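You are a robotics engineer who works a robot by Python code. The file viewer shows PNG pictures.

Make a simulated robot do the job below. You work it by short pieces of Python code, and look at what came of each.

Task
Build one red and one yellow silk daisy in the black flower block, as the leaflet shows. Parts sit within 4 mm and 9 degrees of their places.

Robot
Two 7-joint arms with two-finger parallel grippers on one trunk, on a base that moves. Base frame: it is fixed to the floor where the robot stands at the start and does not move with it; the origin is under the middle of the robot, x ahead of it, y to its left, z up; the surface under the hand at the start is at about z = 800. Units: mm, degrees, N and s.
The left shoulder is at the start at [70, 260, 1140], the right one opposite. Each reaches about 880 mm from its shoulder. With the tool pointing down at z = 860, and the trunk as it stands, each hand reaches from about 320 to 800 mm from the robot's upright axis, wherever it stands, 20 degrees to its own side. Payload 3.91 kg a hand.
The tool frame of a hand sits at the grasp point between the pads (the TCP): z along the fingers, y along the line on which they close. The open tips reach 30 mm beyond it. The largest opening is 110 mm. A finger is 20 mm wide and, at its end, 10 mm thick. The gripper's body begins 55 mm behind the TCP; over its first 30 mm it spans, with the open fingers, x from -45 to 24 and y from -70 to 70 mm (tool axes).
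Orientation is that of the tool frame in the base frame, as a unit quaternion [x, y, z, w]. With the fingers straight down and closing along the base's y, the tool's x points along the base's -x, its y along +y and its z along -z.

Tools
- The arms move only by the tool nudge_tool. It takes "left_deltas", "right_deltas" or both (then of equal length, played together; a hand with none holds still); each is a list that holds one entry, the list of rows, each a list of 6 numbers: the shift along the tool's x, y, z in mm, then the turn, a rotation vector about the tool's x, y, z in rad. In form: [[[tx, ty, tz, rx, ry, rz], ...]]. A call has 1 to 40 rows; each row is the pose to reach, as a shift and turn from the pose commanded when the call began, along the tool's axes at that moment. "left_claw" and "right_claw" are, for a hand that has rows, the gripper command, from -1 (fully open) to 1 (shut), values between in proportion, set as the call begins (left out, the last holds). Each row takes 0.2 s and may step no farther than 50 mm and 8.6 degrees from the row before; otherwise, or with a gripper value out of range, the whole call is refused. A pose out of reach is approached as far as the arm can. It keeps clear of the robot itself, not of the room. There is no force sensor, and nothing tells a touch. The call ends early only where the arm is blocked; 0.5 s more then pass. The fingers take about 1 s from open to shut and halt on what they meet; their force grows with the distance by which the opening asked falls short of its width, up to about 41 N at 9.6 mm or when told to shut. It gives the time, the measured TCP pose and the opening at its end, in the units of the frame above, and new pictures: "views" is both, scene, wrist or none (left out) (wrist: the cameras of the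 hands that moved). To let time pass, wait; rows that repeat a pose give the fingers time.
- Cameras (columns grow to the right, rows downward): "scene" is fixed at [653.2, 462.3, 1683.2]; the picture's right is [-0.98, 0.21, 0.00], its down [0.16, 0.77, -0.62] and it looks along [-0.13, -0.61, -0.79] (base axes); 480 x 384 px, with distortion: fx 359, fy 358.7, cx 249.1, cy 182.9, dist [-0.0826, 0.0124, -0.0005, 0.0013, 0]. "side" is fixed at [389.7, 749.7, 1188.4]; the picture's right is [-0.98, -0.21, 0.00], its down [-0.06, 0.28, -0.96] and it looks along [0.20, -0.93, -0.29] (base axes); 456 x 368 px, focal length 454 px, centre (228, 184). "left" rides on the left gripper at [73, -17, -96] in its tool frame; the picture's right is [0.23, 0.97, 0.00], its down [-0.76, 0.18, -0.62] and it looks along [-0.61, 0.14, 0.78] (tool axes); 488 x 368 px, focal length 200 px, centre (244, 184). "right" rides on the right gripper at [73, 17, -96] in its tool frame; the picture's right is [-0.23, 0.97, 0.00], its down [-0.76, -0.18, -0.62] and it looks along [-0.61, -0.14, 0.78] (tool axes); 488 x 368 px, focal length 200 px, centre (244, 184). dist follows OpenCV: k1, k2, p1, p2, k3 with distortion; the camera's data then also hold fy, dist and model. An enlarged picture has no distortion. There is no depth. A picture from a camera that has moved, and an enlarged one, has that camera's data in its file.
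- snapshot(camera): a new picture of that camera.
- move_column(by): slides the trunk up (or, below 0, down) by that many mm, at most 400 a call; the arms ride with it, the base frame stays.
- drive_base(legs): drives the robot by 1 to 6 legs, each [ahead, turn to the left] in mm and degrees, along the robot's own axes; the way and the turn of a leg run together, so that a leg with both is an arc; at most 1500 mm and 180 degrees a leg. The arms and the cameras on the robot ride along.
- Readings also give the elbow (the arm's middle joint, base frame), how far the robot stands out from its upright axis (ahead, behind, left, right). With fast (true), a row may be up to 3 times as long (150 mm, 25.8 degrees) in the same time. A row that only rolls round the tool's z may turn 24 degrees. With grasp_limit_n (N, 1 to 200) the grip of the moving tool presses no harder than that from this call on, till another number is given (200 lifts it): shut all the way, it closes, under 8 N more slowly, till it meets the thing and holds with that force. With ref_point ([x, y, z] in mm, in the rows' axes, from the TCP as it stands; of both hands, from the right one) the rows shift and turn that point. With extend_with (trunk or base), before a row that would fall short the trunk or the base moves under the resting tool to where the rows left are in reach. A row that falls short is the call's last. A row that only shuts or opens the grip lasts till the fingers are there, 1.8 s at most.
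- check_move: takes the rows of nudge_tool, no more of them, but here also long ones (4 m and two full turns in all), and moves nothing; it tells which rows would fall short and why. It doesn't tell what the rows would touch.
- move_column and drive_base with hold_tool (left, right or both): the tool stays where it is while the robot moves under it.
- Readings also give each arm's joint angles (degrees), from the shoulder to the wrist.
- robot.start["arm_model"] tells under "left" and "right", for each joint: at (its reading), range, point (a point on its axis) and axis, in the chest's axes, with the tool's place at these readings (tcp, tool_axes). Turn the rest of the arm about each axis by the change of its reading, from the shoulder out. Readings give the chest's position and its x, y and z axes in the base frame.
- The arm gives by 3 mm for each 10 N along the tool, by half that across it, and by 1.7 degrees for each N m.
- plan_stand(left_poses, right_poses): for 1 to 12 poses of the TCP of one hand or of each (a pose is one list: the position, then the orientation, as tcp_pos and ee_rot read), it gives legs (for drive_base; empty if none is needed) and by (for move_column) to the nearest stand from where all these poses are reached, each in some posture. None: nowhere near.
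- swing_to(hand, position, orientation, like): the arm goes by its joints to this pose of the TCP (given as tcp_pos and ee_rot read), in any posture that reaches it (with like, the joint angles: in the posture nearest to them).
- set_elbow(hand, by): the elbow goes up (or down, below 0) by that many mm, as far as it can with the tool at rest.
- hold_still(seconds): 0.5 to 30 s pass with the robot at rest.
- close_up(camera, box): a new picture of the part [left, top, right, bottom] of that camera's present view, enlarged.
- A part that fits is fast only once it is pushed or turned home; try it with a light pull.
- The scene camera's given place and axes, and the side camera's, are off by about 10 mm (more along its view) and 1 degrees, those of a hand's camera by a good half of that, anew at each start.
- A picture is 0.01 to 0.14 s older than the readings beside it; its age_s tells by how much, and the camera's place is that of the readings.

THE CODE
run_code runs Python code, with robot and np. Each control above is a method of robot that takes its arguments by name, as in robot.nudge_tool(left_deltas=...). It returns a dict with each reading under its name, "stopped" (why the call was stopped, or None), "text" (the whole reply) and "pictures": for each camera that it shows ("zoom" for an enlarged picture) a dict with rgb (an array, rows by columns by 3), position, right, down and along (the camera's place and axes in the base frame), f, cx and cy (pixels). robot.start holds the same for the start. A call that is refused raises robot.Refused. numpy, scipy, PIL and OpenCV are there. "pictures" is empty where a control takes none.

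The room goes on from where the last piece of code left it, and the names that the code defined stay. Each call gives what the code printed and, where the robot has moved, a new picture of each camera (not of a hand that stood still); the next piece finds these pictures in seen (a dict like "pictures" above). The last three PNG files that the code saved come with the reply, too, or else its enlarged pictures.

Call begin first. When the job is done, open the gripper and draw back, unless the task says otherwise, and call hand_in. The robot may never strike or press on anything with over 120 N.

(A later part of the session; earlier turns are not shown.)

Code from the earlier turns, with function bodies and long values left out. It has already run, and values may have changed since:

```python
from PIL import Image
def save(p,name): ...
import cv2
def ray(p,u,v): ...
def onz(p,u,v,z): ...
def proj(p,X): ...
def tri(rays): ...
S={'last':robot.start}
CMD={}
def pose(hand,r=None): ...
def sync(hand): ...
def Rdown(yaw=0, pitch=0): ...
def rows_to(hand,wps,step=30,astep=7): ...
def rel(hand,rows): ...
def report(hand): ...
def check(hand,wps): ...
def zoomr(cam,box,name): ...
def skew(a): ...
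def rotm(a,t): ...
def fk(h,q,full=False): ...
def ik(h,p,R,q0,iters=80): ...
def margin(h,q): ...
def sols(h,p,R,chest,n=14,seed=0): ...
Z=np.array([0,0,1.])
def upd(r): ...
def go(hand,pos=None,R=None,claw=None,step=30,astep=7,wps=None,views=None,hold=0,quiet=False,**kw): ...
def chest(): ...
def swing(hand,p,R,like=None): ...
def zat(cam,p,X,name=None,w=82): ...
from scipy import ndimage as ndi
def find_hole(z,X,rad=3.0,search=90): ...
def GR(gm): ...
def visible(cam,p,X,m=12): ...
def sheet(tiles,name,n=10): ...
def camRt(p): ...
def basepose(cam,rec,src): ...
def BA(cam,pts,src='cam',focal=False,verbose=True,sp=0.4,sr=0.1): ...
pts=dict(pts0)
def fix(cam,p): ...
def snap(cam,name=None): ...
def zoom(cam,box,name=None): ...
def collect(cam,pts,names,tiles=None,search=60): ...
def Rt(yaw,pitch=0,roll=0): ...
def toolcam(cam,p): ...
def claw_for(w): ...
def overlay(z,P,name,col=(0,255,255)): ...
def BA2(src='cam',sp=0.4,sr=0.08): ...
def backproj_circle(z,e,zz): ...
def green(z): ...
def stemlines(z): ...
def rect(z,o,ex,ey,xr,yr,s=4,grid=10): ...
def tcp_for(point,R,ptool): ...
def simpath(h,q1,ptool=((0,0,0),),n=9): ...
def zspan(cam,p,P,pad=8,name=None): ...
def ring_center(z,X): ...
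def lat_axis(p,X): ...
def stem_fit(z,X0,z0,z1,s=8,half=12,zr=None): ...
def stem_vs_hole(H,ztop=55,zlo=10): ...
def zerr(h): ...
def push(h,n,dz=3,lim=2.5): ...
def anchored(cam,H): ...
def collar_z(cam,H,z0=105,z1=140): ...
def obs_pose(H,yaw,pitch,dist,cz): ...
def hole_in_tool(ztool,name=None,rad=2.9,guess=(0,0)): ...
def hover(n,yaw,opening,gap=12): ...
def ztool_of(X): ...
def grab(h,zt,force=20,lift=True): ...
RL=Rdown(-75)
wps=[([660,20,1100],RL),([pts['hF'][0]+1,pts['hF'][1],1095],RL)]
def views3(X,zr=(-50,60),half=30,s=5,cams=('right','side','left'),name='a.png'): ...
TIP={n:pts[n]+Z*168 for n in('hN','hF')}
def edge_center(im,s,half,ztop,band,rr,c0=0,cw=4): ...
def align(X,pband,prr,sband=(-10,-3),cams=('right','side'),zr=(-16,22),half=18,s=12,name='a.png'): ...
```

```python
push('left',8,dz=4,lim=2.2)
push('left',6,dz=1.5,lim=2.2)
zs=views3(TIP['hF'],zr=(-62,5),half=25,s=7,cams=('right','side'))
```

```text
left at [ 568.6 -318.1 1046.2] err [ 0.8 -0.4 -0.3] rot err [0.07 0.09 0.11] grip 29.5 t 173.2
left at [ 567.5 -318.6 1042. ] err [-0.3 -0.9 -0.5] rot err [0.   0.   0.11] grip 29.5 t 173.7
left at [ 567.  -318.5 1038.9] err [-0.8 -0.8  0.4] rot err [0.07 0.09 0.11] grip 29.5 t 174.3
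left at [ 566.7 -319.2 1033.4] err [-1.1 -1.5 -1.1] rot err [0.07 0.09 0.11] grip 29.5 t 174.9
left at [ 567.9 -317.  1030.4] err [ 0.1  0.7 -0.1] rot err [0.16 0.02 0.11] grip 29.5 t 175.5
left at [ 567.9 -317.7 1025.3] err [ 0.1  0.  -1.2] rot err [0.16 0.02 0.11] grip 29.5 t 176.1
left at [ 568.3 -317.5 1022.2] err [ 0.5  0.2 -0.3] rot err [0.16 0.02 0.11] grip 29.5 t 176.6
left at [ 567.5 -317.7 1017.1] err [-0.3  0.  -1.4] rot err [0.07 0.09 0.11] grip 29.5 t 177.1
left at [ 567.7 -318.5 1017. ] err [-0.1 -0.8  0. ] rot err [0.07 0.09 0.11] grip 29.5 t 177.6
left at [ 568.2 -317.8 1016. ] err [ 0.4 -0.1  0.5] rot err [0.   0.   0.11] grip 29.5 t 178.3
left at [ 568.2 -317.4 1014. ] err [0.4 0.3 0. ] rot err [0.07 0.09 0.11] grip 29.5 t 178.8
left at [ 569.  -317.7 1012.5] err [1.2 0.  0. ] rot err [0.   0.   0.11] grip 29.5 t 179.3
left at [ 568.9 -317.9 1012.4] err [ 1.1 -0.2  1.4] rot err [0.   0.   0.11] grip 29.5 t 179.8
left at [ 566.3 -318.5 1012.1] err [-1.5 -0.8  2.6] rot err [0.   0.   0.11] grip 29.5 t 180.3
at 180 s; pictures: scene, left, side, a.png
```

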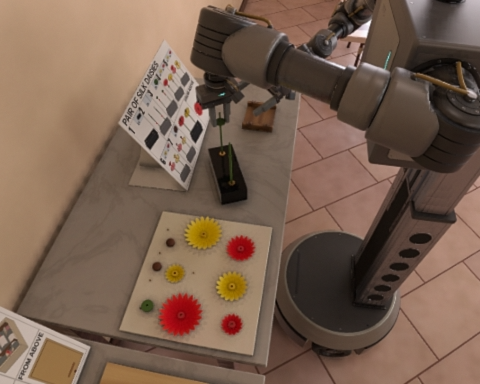

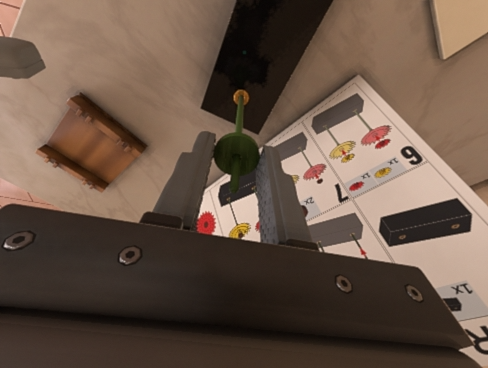

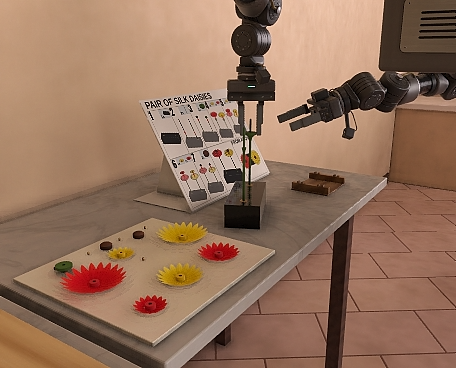

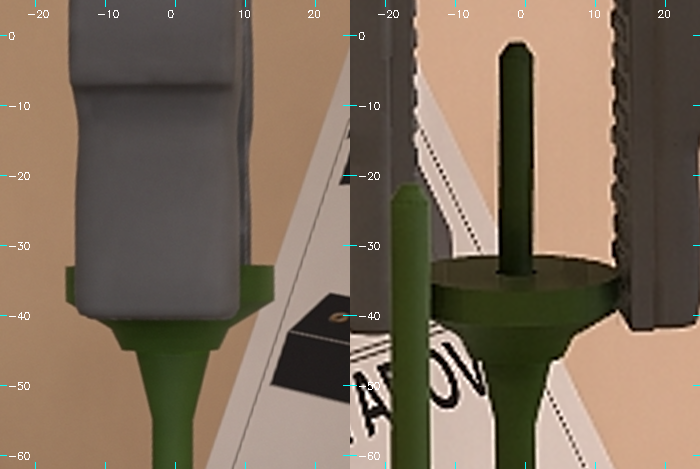

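```python
def release(opening,back=2.0,up=1100):
    go('left',CMD['left'][0]+Z*back,hold=1,quiet=True)
    go('left',claw=claw_for(opening),hold=4)
    p0=CMD['left'][0]; go('left',p0+Z*15,step=8,quiet=True); go('left',[p0[0],p0[1],up],step=25,hold=1)
def to_tray():
    go('left',wps=[([620,-120,1100],RL),([670,40,1080],RL)],quiet=True)
release(40)
zs=views3(TIP['hF'],zr=(-62,5),half=25,s=7,cams=('right','side'),name='b.png')
to_tray()
hover('g2',-75,38)
h=hole_in_tool(42,'a.png'); print(ztool_of(pts['g2']))
```

```text
left at [ 567.7 -317.1 1011.4] err [-0.1  0.6 -0.1] rot err [0.16 0.02 0.11] grip 39.5 t 182.5
left at [ 568.1 -318.6 1100.7] err [ 0.3 -0.9  0.7] rot err [0.   0.   0.11] grip 39.5 t 184.4
left at [826.5 115.8 862.4] err [-0.5  0.8  0.8] rot err [-0.07 -0.09 -0.05] grip 37.6 t 191.4
hole in tool [0.35 0.74] z 42 d 5.9
42.785673876429684
at 191 s; pictures: scene, left, side, b.png, a.png
```

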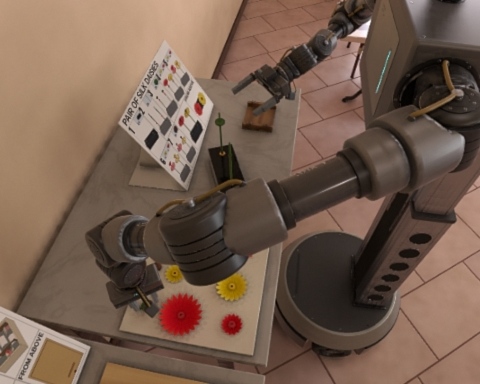

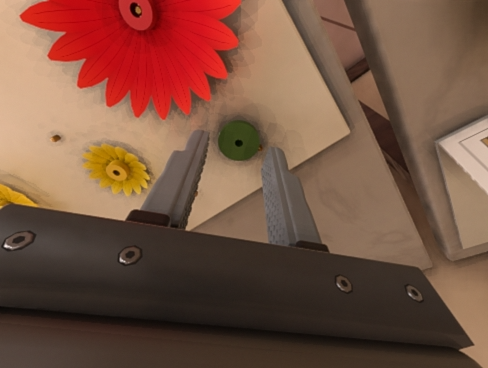

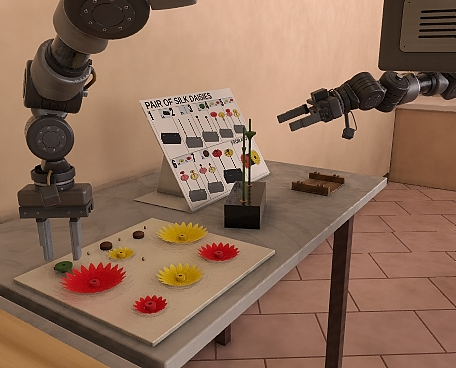

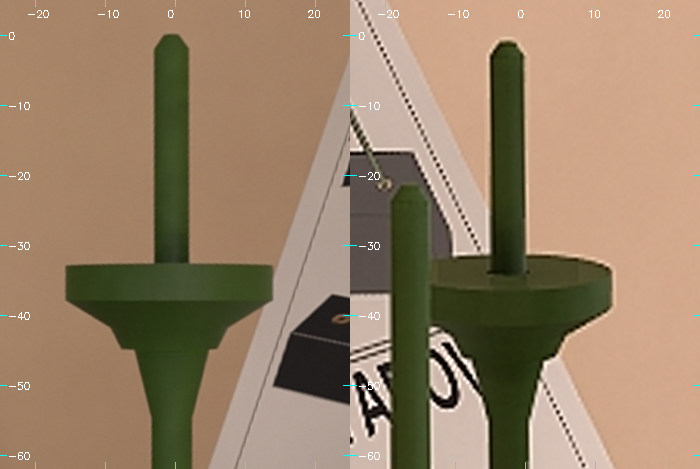

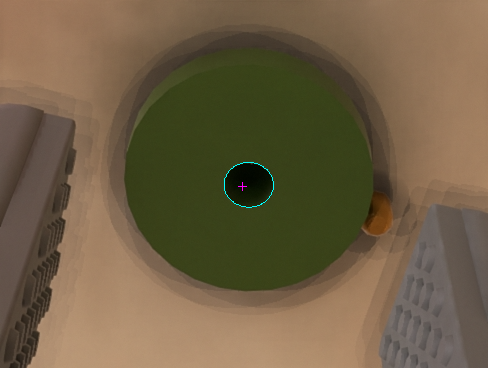

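```python
R=Rdown(-20); go('left',tcp_for(pts['g2'],R,[0,0,42]),R,hold=2)
h=hole_in_tool(42,'a.png'); print(ztool_of(pts['g2']),S['last']['left_joint angles'])
```

```text
left at [826.8 116.1 862.2] err [-0.2  1.1  0.6] rot err [ 0.11 -0.02 -0.04] grip 37.6 t 193.7
hole in tool [-0.83  0.28] z 42 d 5.95
42.58197715222146 [73.7, 34.8, -105.5, 54.6, -62.0, 2.7, 112.5]
at 194 s; pictures: scene, left, side, a.png
```

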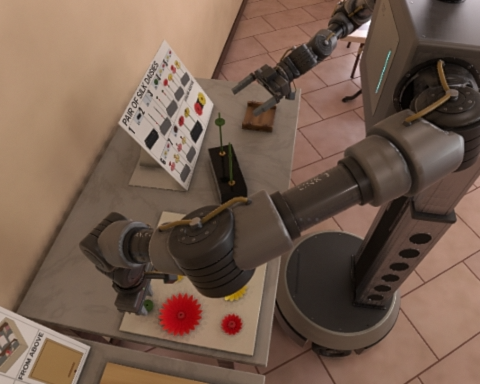

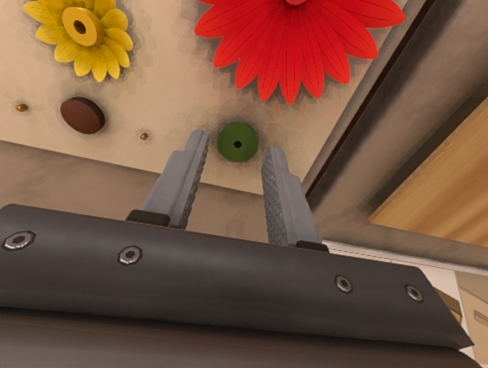

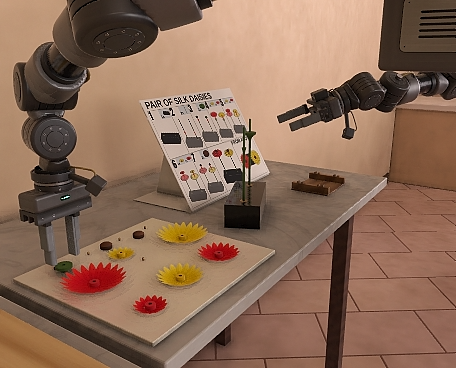

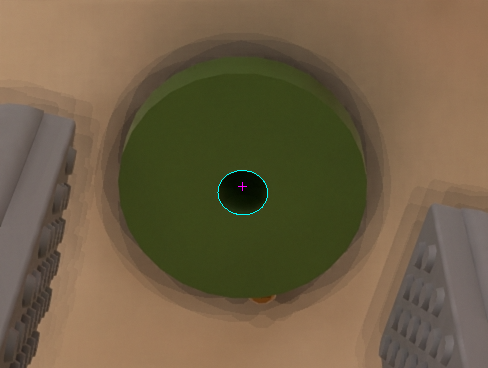

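```python
hh=grab(h,23)
def observe(H,yaw=18,cz=985,dist=235):
    p_,R_=obs_pose(pts[H],yaw,70,dist,cz); go('right',p_,R_,claw=claw_for(64),hold=1)
def carry(H,hh,height,gap,R=None):
    R=R or RL; p0,R0=CMD['left']
    T=tcp_for(TIP[H]+Z*(gap+height),R,hh)
    go('left',wps=[([p0[0],p0[1],960],R0),([670,20,1100],R),([T[0],T[1],1100],R)],quiet=True)
    go('left',T,R,step=12,hold=2)
observe('hN')
carry('hN',hh,12,4.5)
off=align(TIP['hN'],{'right':(5.5,7),'side':(4,5.5)},(6.6,8.2))
```

```text
left at [828.6 115.3 842. ] err [ 0.7  0.3 -0.6] rot err [ 0.11 -0.02 -0.04] grip 37.6 t 194.8
hole in tool [0.25 0.14] z 23 d 5.9
left at [828.9 115.2 842. ] err [ 1.   0.2 -0.6] rot err [ 0.11 -0.02 -0.04] grip 28.3 t 197.0
hole in tool [0.48 0.02] z 23 d 5.97
left at [828.1 115.1 852.8] err [ 0.2  0.1 -1.8] rot err [ 0.11 -0.02 -0.04] grip 28.3 t 198.0
left at [827.  114.9 901.7] err [-0.9 -0.1 -0.9] rot err [ 0.11 -0.02 -0.04] grip 28.3 t 199.2
hole in tool [0.5  0.03] z 23 d 5.88
right at [ 443.8 -251.3 1017.7] err [-0.3  0.5  1.4] rot err [-0.04  0.04  0.1 ] grip 63.4 t 201.0
left at [ 559.2 -192.5 1061.8] err [-0.9  2.4 -0.4] rot err [-0.18  0.14 -0.14] grip 28.3 t 206.8
right ex [ 0.32 -0.95] spike 0.40 r 2.45 part 0.14 r 7.85 diff -0.26
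side ex [-0.98 -0.18] spike 5.68 r 2.50 part 5.18 r 7.15 diff -0.50
part - spike [0.43 0.42]
at 207 s; pictures: scene, right, left, side, b.png, a.png
```

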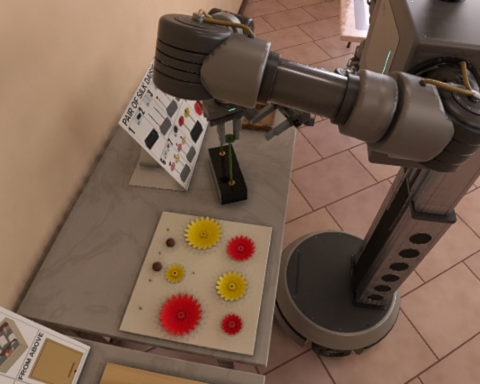

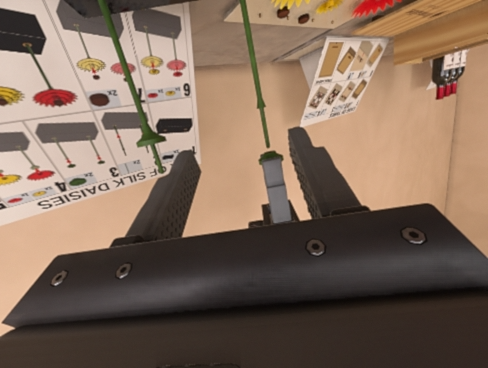

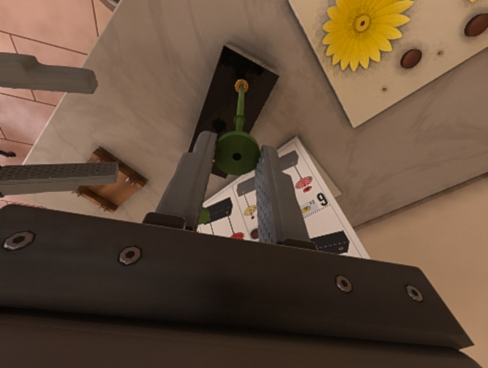

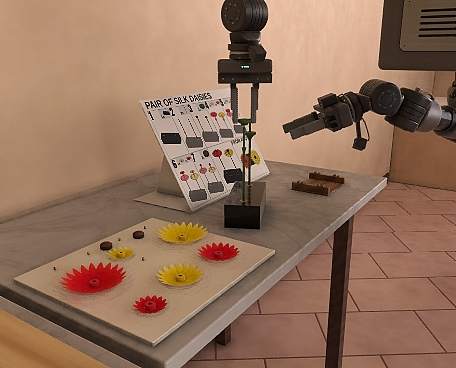

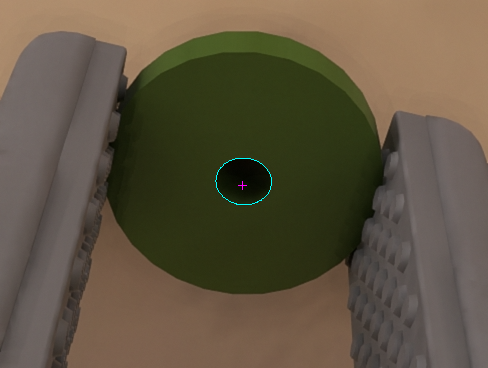

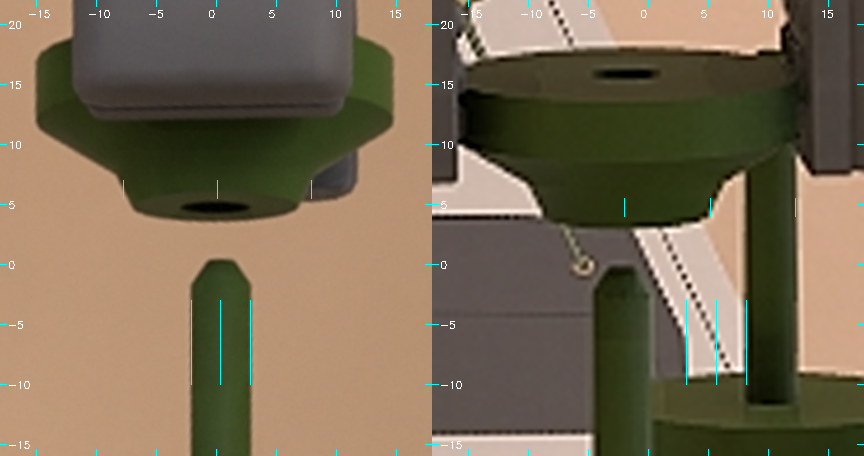

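```python
go('left',CMD['left'][0]+[0.45,-0.2,-2.5],hold=1)
push('left',3,dz=3,lim=2.2)
zs=views3(TIP['hN'],zr=(-25,20),half=20,s=8,cams=('right','side'),name='b.png')
if zerr('left')<1.8:
    push('left',8,dz=4,lim=2.2)
    push('left',8,dz=1.5,lim=2.2)
    zs=views3(TIP['hN'],zr=(-62,5),half=25,s=7,cams=('right','side'))
```

```text
left at [ 560.2 -193.7 1060.2] err [-0.4  1.4  0.5] rot err [-0.18  0.14 -0.14] grip 28.3 t 207.5
left at [ 560.1 -195.2 1055.1] err [-0.5 -0.1 -1.6] rot err [-0.25  0.05 -0.14] grip 28.3 t 208.0
left at [ 560.7 -195.5 1053.8] err [ 0.1 -0.4  0.1] rot err [-0.25  0.05 -0.14] grip 28.3 t 208.6
left at [ 560.4 -196.1 1050.6] err [-0.2 -1.  -0.1] rot err [-0.18  0.14 -0.14] grip 28.3 t 209.1
left at [ 560.5 -196.4 1045.8] err [-0.1 -1.3 -0.9] rot err [-0.18  0.14 -0.14] grip 28.3 t 209.6
left at [ 560.  -196.3 1042.6] err [-0.6 -1.2 -0.1] rot err [-0.18  0.14 -0.14] grip 28.3 t 210.1
left at [ 560.  -195.9 1038.9] err [-0.6 -0.8  0.2] rot err [-0.18  0.14 -0.14] grip 28.3 t 210.7
left at [ 559.4 -196.1 1034.6] err [-1.2 -1.  -0.1] rot err [-0.18  0.14 -0.14] grip 28.3 t 211.3
left at [ 560.9 -194.2 1031. ] err [0.3 0.9 0.3] rot err [-0.18  0.14 -0.14] grip 28.3 t 211.8
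left at [ 561.1 -194.7 1025.7] err [ 0.5  0.4 -1. ] rot err [-0.18  0.14 -0.14] grip 28.3 t 212.4
left at [ 560.7 -194.6 1022.4] err [ 0.1  0.5 -0.3] rot err [-0.18  0.14 -0.14] grip 28.3 t 212.9
left at [ 561.1 -194.3 1018.2] err [ 0.5  0.8 -0.5] rot err [-0.18  0.14 -0.14] grip 28.3 t 213.5
left at [ 561.1 -196.2 1017.7] err [ 0.5 -1.1  0.5] rot err [-0.18  0.14 -0.14] grip 28.3 t 214.1
left at [ 560.7 -195.1 1015.9] err [ 0.1 -0.   0.2] rot err [-0.18  0.14 -0.14] grip 28.3 t 214.6
left at [ 559.6 -195.5 1014. ] err [-1.  -0.4 -0.2] rot err [-0.18  0.14 -0.14] grip 28.3 t 215.1
left at [ 560.3 -194.7 1011.9] err [-0.3  0.4 -0.8] rot err [-0.25  0.05 -0.14] grip 28.3 t 215.6
left at [ 560.9 -194.8 1012.6] err [0.3 0.3 1.4] rot err [-0.25  0.05 -0.14] grip 28.3 t 216.4
left at [ 560.8 -195.2 1012.6] err [ 0.2 -0.1  2.9] rot err [-0.25  0.05 -0.14] grip 28.3 t 216.9
at 217 s; pictures: scene, left, side, b.png, a.png
```

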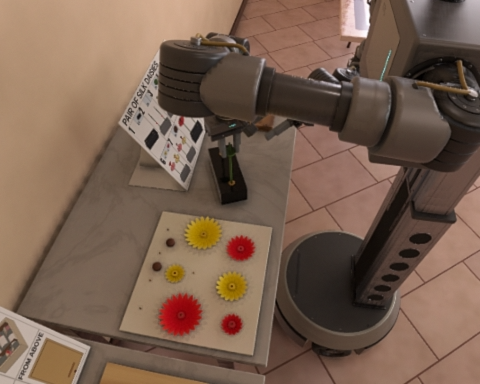

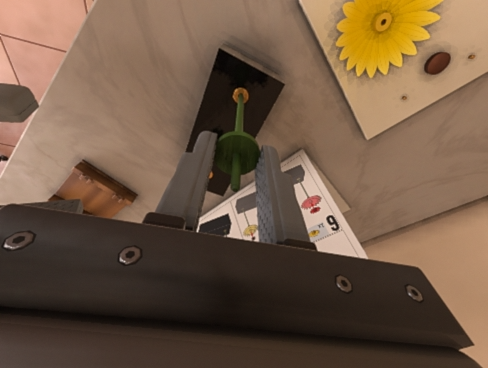

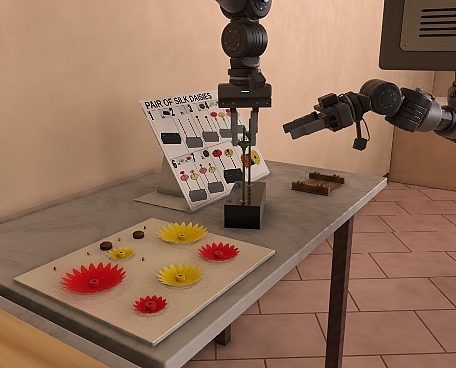

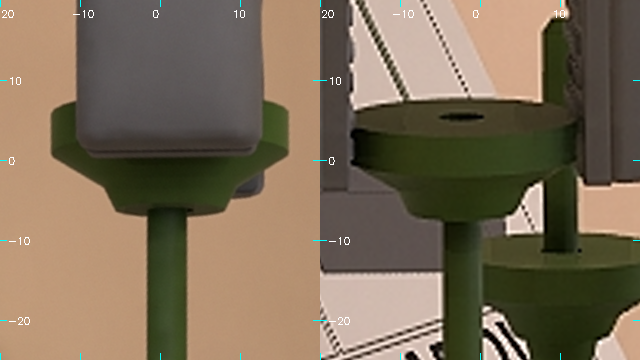

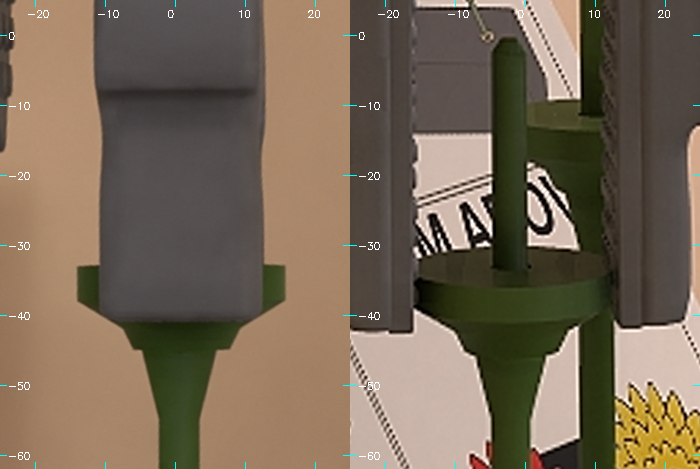

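```python
release(40,2.3)
to_tray()
go('right',wps=[([450,-380,1010],Rdown(10,65)),([490,-510,940],Rdown(-15,50))],claw=-1,hold=1)
p=snap('right')
```

```text
left at [ 560.8 -196.1 1012.3] err [ 0.2 -1.   0.3] rot err [-0.18  0.14 -0.14] grip 40.1 t 218.8
left at [ 559.8 -194.2 1099.7] err [-0.8  0.9 -0.3] rot err [-0.25  0.05 -0.14] grip 40.1 t 220.7
right at [ 489.5 -510.   939.1] err [-0.5  0.  -0.9] rot err [-0.04  0.13 -0.11] grip 110.0 t 226.1
at 226 s; pictures: scene, right, left, side
```

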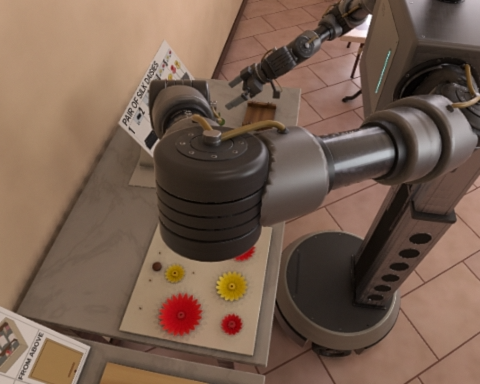

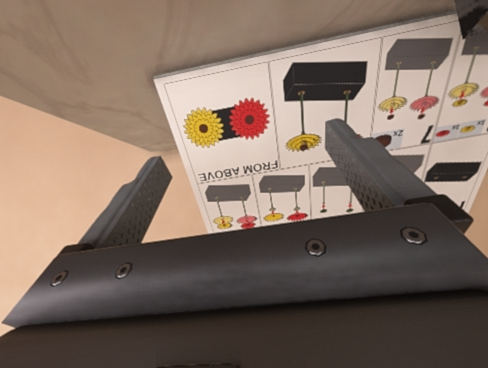

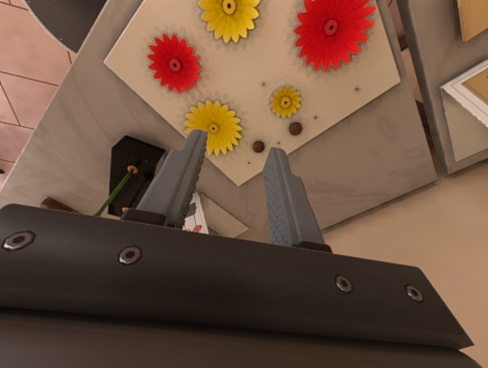

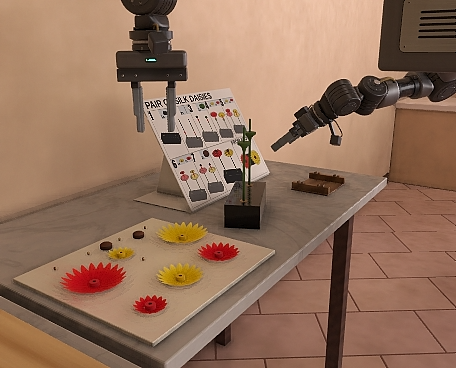

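```python
U2=np.array([np.cos(np.radians(-20.3)),np.sin(np.radians(-20.3)),0]);W2=np.array([-U2[1],U2[0],0])
upv=U2*141+Z*262; upv/=np.linalg.norm(upv); nrm=np.cross(-W2,upv); L0=np.array([556,-620,803.])
def onplane(z,u,v):
    o,d=ray(z,u,v); return o+d*((L0-o)@nrm)/(d@nrm)
c=onplane(p,227,123); z=zoom('right',[178,85,278,160])
Image.fromarray(rect(z,c,-W2,upv,(-48,48),(-32,32),10,0)).save('a.png')
z=zoom('right',[190,150,370,240]); c2=onplane(p,270,195)
Image.fromarray(rect(z,c2,-W2,upv,(-140,110),(-60,70),4,0)).save('b.png')
```

```text
at 226 s; pictures: a.png, b.png
```

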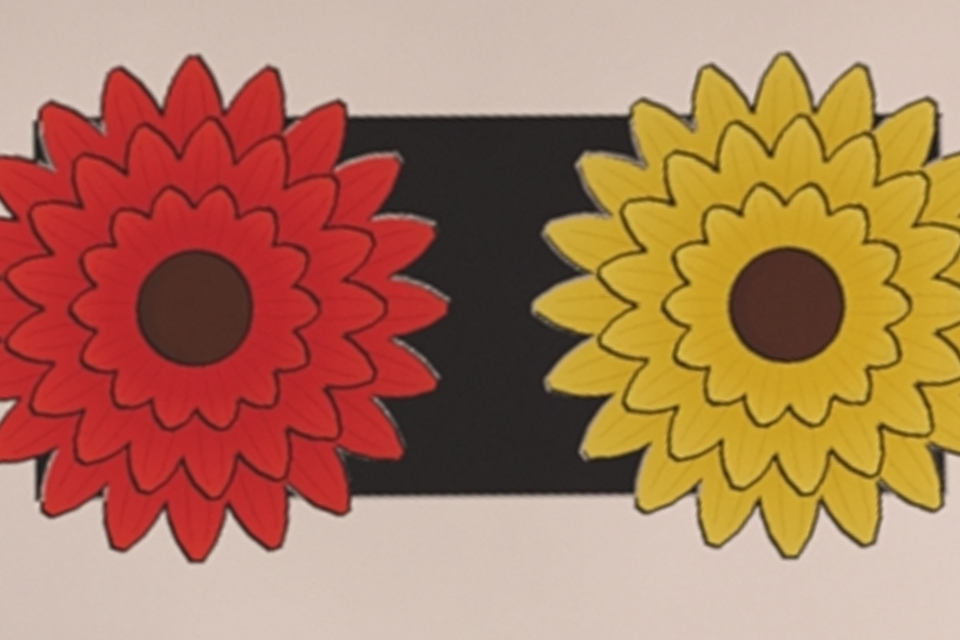

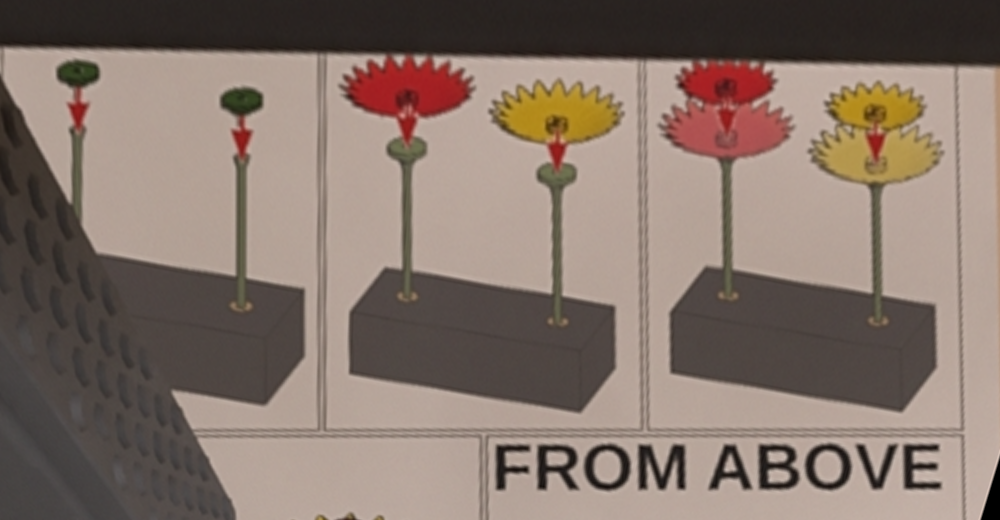

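```python
BLK=np.degrees(np.arctan2(*(pts['hF']-pts['hN'])[[1,0]])); print(BLK)
go('right',[460,-420,1000],Rdown(10,65),quiet=True); observe('hF',yaw=20,cz=990,dist=235)
def petal_phase(n,X,z=None,name='c.png'):
    """phase (deg, base frame) of the petals of ring n, whose hub top is at X"""
    R0,N,dz={'L':(53,20,7),'M':(40,17,3),'S':(26,14,-1)}[n[1]]
    if z is None:
        p=snap('left'); z=zspan('left',p,[X+[a*R0*1.1,b*R0*1.1,dz] for a,b in((1,0),(-1,0),(0,1),(0,-1),(.7,.7),(-.7,.7),(.7,-.7),(-.7,-.7))],pad=2)
    th=np.radians(np.arange(0,360,0.5)); rs=np.arange(R0*0.86,R0*0.97,0.4)
    P=X+np.stack([rs[:,None]*np.cos(th),rs[:,None]*np.sin(th),0*rs[:,None]*th+dz-1],-1)
    uv=proj(z,P.reshape(-1,3)).reshape(len(rs),len(th),2).astype(np.float32)-.5
    im=cv2.remap(z['rgb'],uv[...,0],uv[...,1],cv2.INTER_LINEAR).astype(float); sat=((im.max(2)-im.min(2))/(im.max(2)+5)>0.66).mean(0)
    sp=np.fft.rfft(sat-sat.mean()); k=8+np.argmax(np.abs(sp[8:30])); ph=(-np.degrees(np.angle(sp[N]))/N)%(360/N)
    im=rect(z,X+Z*dz,[1,0,0],[0,1,0],(-60,60),(-60,60),5,10)
    for i in range(N):
        a=np.radians(ph+i*360/N); cv2.circle(im,(int(300+5*R0*np.cos(a)),int(300-5*R0*np.sin(a))),2,(0,255,255),-1)
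    Image.fromarray(im).save(name); print(n,'count',k,'phase',round(ph,1)); return ph,N
def look_ring(n,yaw):
    R=Rdown(yaw); X=pts[n]; hd=np.array([np.cos(np.radians(yaw)),np.sin(np.radians(yaw)),0]); p0=CMD['left'][0]
    go('left',X+hd*15+Z*125,R,claw=claw_for(100),hold=1,quiet=True); return petal_phase(n,X)
ph,N=look_ring('yL',-75)
hover('yL',-75,22,gap=12)
h=hole_in_tool(42,'a.png'); print(ztool_of(pts['yL']))
```

```text
-86.34695352749532
right at [ 455.3 -378.3 1022.8] err [1.3 0.7 1.5] rot err [ 0.09  0.18 -0.1 ] grip 64.4 t 228.3
yL count 20 phase 14.8
left at [662.9 -60.9 857.9] err [-1.3 -0.3 -0.6] rot err [ 0.14  0.18 -0.05] grip 22.4 t 235.4
hole in tool [ 0.05 -0.09] z 42 d 5.89
41.368303266209104
at 235 s; pictures: scene, right, left, side, c.png, a.png
```

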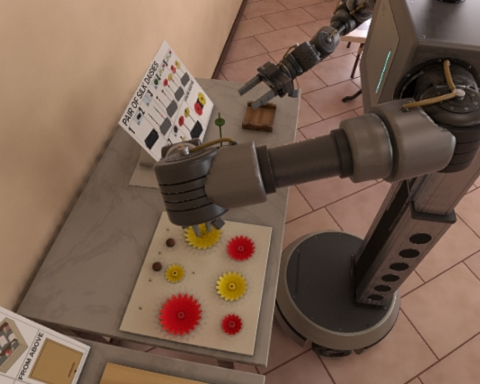

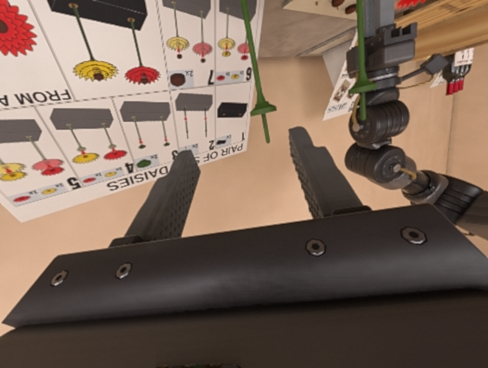

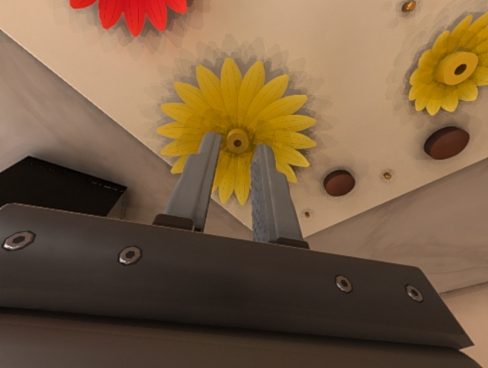

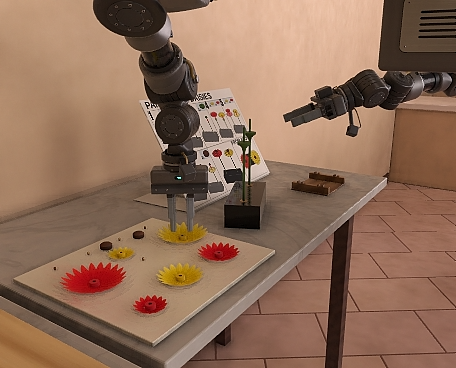

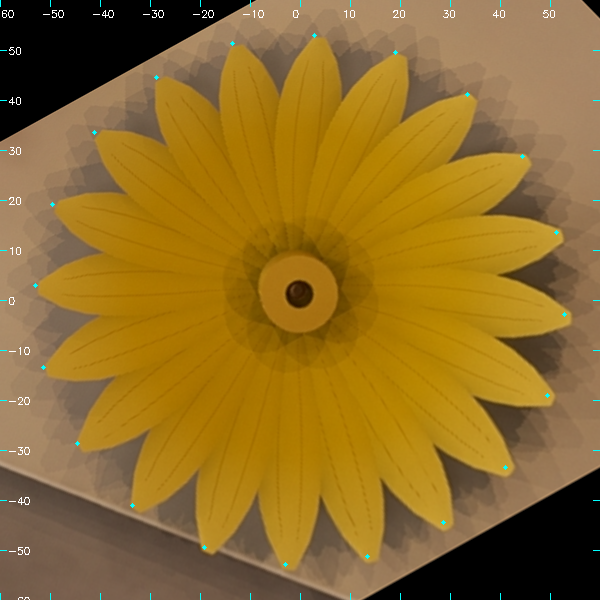

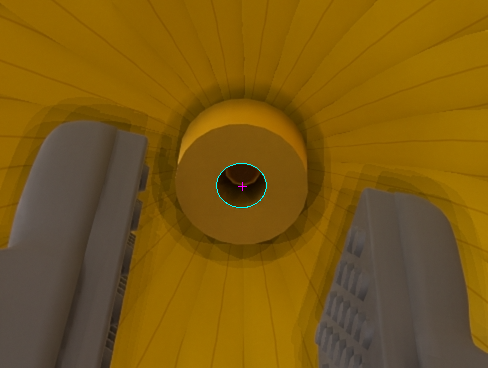

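```python
hh=grab(h,25.5,force=20)
zoom('side',[140,185,225,255],'c.png')
```

```text
left at [663.7 -61.7 843.6] err [-0.4 -1.2  1.6] rot err [0.14 0.18 0.11] grip 22.4 t 236.5
hole in tool [ 1.27 -0.16] z 25.5 d 5.82
left at [664.8 -60.1 842. ] err [ 0.7  0.4 -0. ] rot err [-0.02  0.16 -0.05] grip 15.1 t 238.5
hole in tool [ 0.48 -0.1 ] z 25.5 d 5.87
left at [663.9 -60.3 854.5] err [-0.2  0.2  0.5] rot err [-0.02  0.16 -0.05] grip 15.1 t 239.5
left at [665.2 -61.3 903.6] err [ 1.1 -0.8  1.6] rot err [-0.02  0.16 -0.05] grip 15.1 t 240.5
at 241 s; pictures: scene, left, side, a.png, b.png, c.png
```

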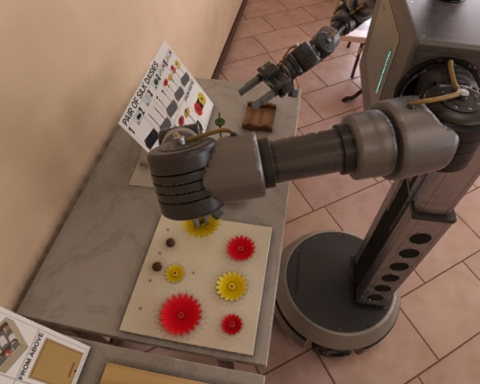

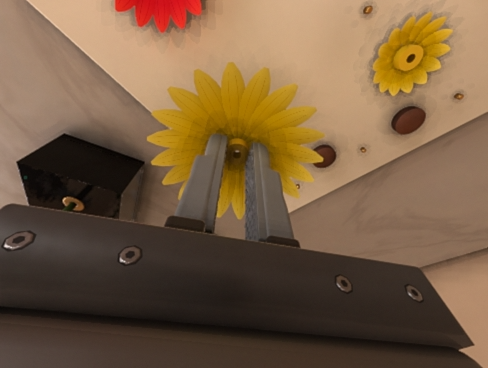

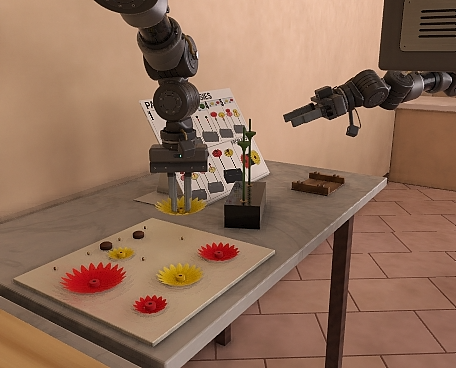

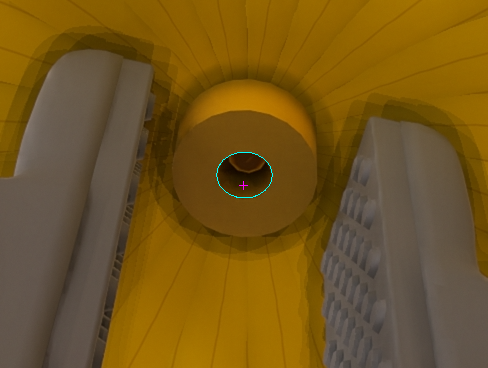

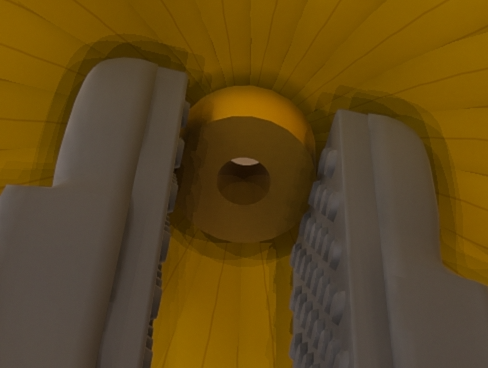

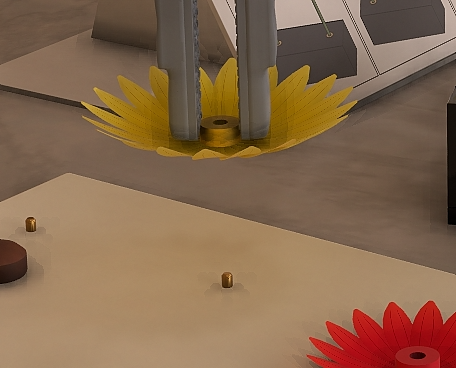

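```python
hh=np.array([0.48,-0.1,25.5])
def place_yaw(ph,N,grasp_yaw,pref=-78):
    per=360/N; y=grasp_yaw+(BLK-ph); y=pref+((y-pref+per/2)%per-per/2); print('place yaw',round(y,1)); return y
yw=place_yaw(ph,N,-75)
carry('hF',hh,9,5,Rdown(yw))
zs=views3(TIP['hF'],zr=(-20,35),half=24,s=10,cams=('right','side'))
```

```text
place yaw -86.2
left at [ 568.  -318.9 1062.2] err [-0.  -0.8 -0.1] rot err [-0.08  0.08  0.04] grip 15.1 t 246.6
at 247 s; pictures: scene, left, side, a.png
```

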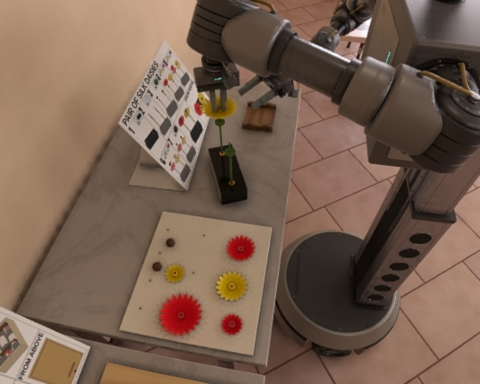

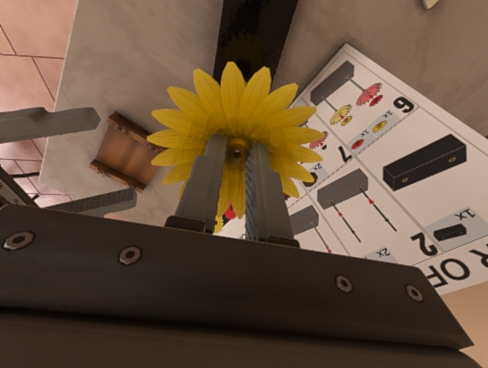

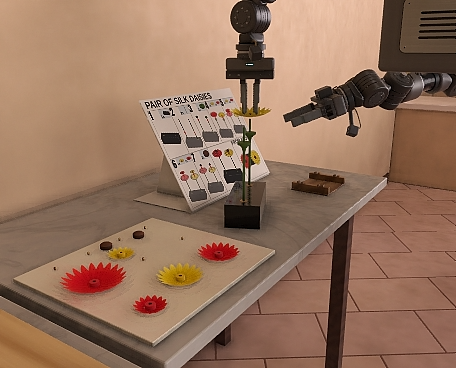

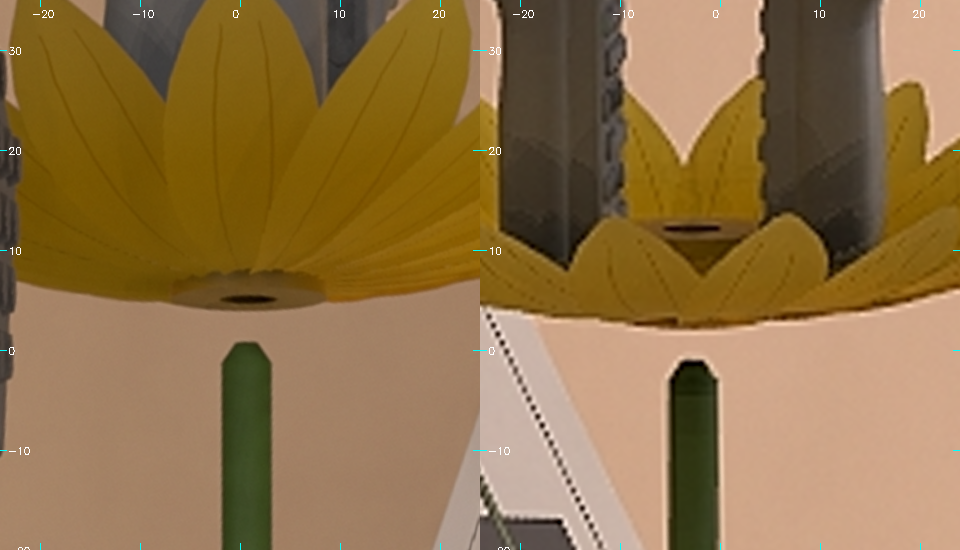

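```python
def push(h,n,dz=3,lim=2.5):
    out=[]
    for i in range(n):
        go(h,CMD[h][0]-Z*dz,hold=1,quiet=True); out.append((round(float(pose(h)[0][2]),1),round(float(zerr(h)),1)))
        if zerr(h)>lim: break
    print(out); return zerr(h)<=lim
def thread(H,travel):
    ok=push('left',4,dz=3,lim=2.0)
    if ok:
        n=int((travel-12-3)//4)
        if n>0: ok=push('left',n,dz=4,lim=2.0)
    if ok: push('left',8,dz=1.2,lim=1.9)
    report('left')
    return views3(TIP[H],zr=(-55,15),half=35,s=7,cams=('right','side'))
zs=thread('hF',38)
```

```text
[(1059.1, -0.2), (1056.1, -0.2), (1052.5, -0.8), (1049.6, -0.7)]
[(1045.3, -1.0), (1041.3, -1.0), (1038.3, -0.0), (1034.6, 0.3), (1030.6, 0.3)]
[(1029.1, -0.0), (1027.8, -0.1), (1025.5, -1.2), (1024.4, -1.1), (1023.9, -0.4), (1025.1, 2.0)]
left at [ 567.5 -317.4 1025.1] err [-0.5  0.7  2. ] rot err [-0.17  0.16  0.04] grip 15.1 t 254.7
at 255 s; pictures: scene, left, side, a.png
```

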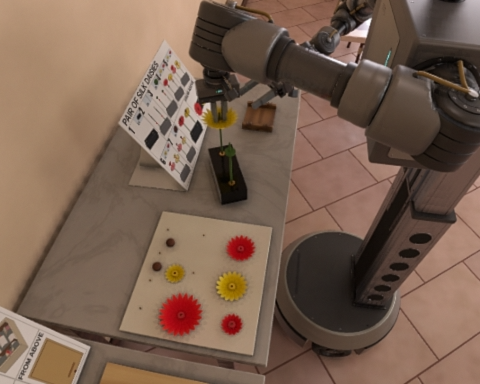

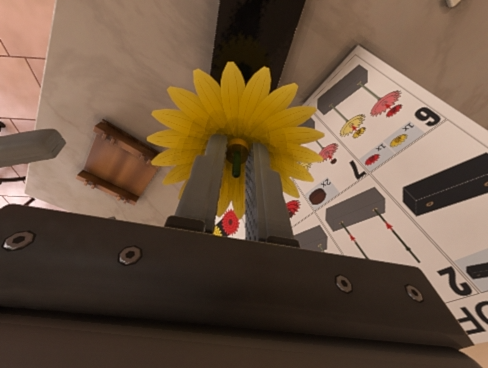

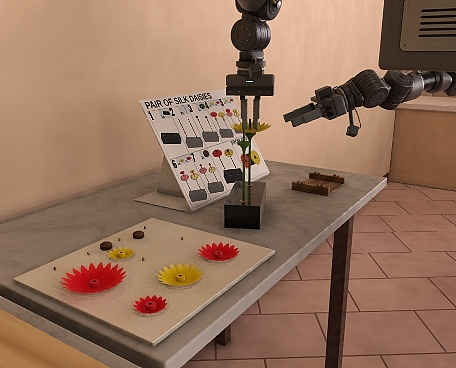

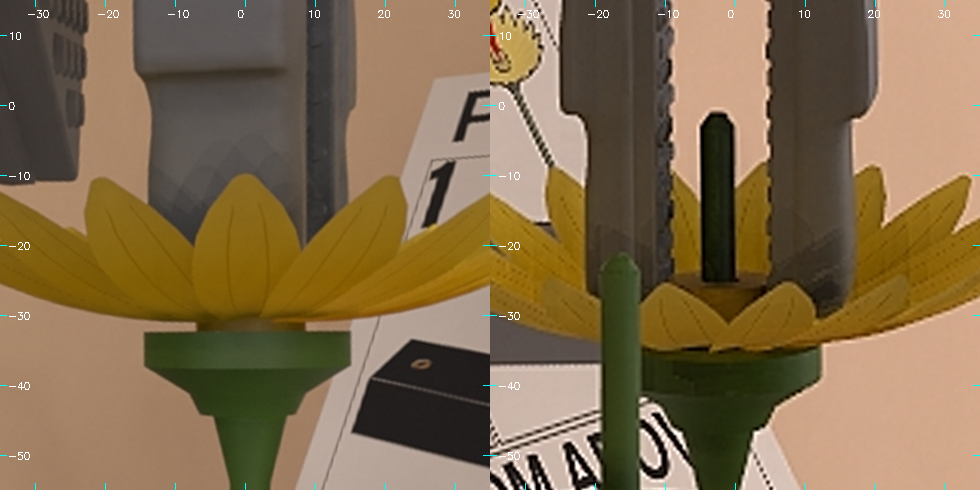

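```python
release(20.5,2.3)
zs=views3(TIP['hF'],zr=(-55,15),half=35,s=7,cams=('right','side'),name='b.png')
to_tray()
observe('hN',yaw=15,cz=990,dist=240)
ph,N=look_ring('rL',-75)
hover('rL',-75,20.5,gap=12)
h=hole_in_tool(42,'a.png'); print(ztool_of(pts['rL']))
```

```text
left at [ 567.8 -318.8 1024.8] err [-0.2 -0.7 -0.6] rot err [-0.08  0.08  0.04] grip 19.9 t 256.6
left at [ 568.3 -318.4 1100.2] err [ 0.3 -0.3  0.2] rot err [-0.16 -0.01  0.04] grip 19.9 t 258.4
right at [ 436.4 -248.5 1022.9] err [-0.  -1.5  1.6] rot err [-0.04  0.12 -0.15] grip 64.4 t 263.4
rL count 20 phase 14.6
left at [748.3 153.6 858.3] err [ 0.3  0.4 -0.1] rot err [-0.25  0.05 -0.14] grip 21.1 t 271.1
hole in tool [-0.14 -0.3 ] z 42 d 5.93
41.93870404037696
at 271 s; pictures: scene, right, left, side, b.png, c.png, a.png
```

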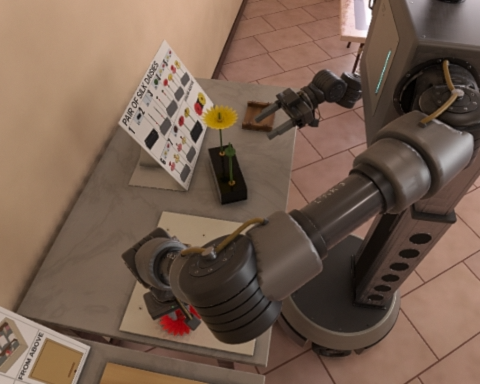

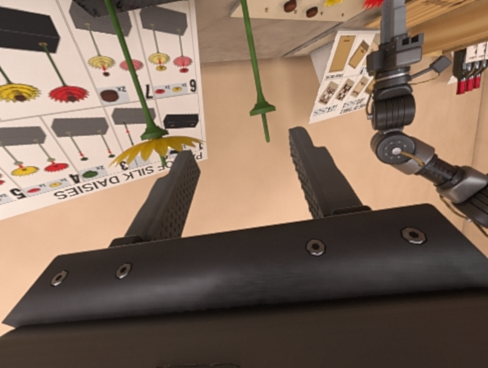

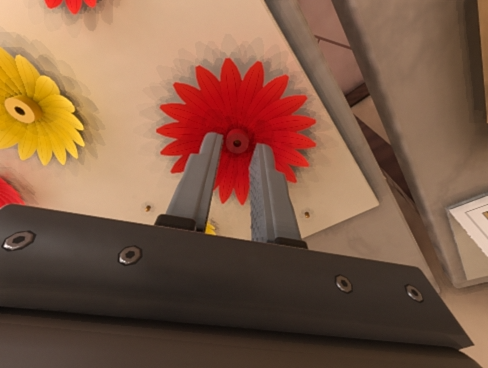

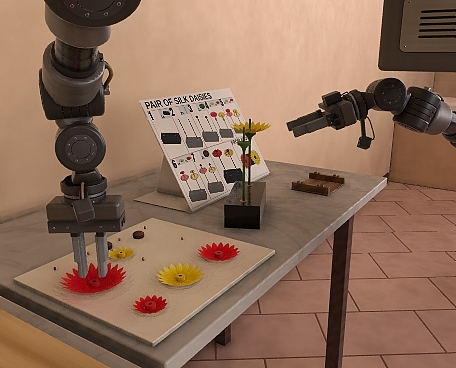

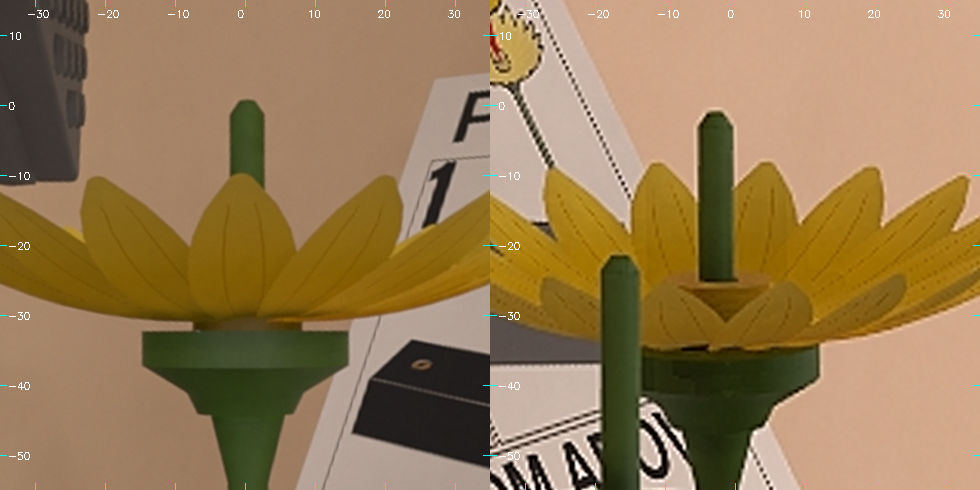

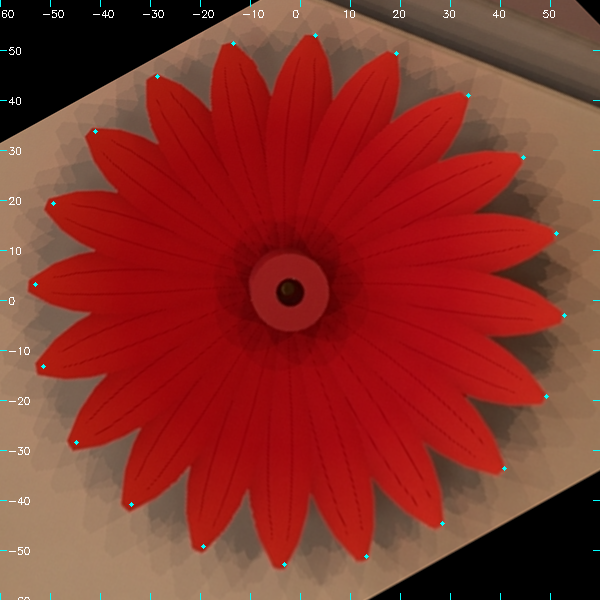

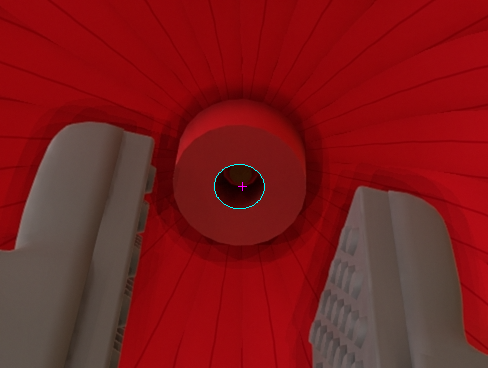

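```python
def grab(h,zt,force=20):
    p0,R=CMD['left']; go('left',p0+R.apply([h[0],h[1],h[2]-zt]),R,step=6,hold=2)
    hole_in_tool(zt)
    go('left',claw=1,hold=6,grasp_limit_n=force)
    h1=hole_in_tool(zt)
    p0=CMD['left'][0]; go('left',p0+Z*12,step=4,quiet=True); go('left',p0+Z*60,step=20,hold=1)
    h2=hole_in_tool(zt,'b.png')
    return h2 if h2 is not None else (h1 if h1 is not None else np.array([0,0,zt]))
hh=grab(h,26)
assert 13<S['last']['left_grip_width']<17
carry('hN',hh,9,5,Rdown(place_yaw(ph,N,-75)))
zs=views3(TIP['hN'],zr=(-20,35),half=24,s=10,cams=('right','side'))
```

```text
left at [748.8 153.5 843.9] err [1.  0.5 1.5] rot err [-0.25  0.05 -0.14] grip 21.1 t 272.1
hole in tool [0.96 0.22] z 26 d 5.84
left at [748.6 153.7 843.5] err [0.8 0.7 1.1] rot err [ 0.16  0.02 -0.05] grip 14.9 t 274.1
hole in tool [ 0.61 -0.05] z 26 d 5.83
left at [748.7 153.7 903.4] err [0.9 0.7 1. ] rot err [ 0.18 -0.14 -0.05] grip 14.9 t 276.0
place yaw -85.9
left at [ 559.7 -194.8 1062.5] err [-0.4  0.2 -0.2] rot err [-0.08 -0.08 -0.11] grip 14.9 t 281.6
at 282 s; pictures: scene, left, side, b.png, a.png
```

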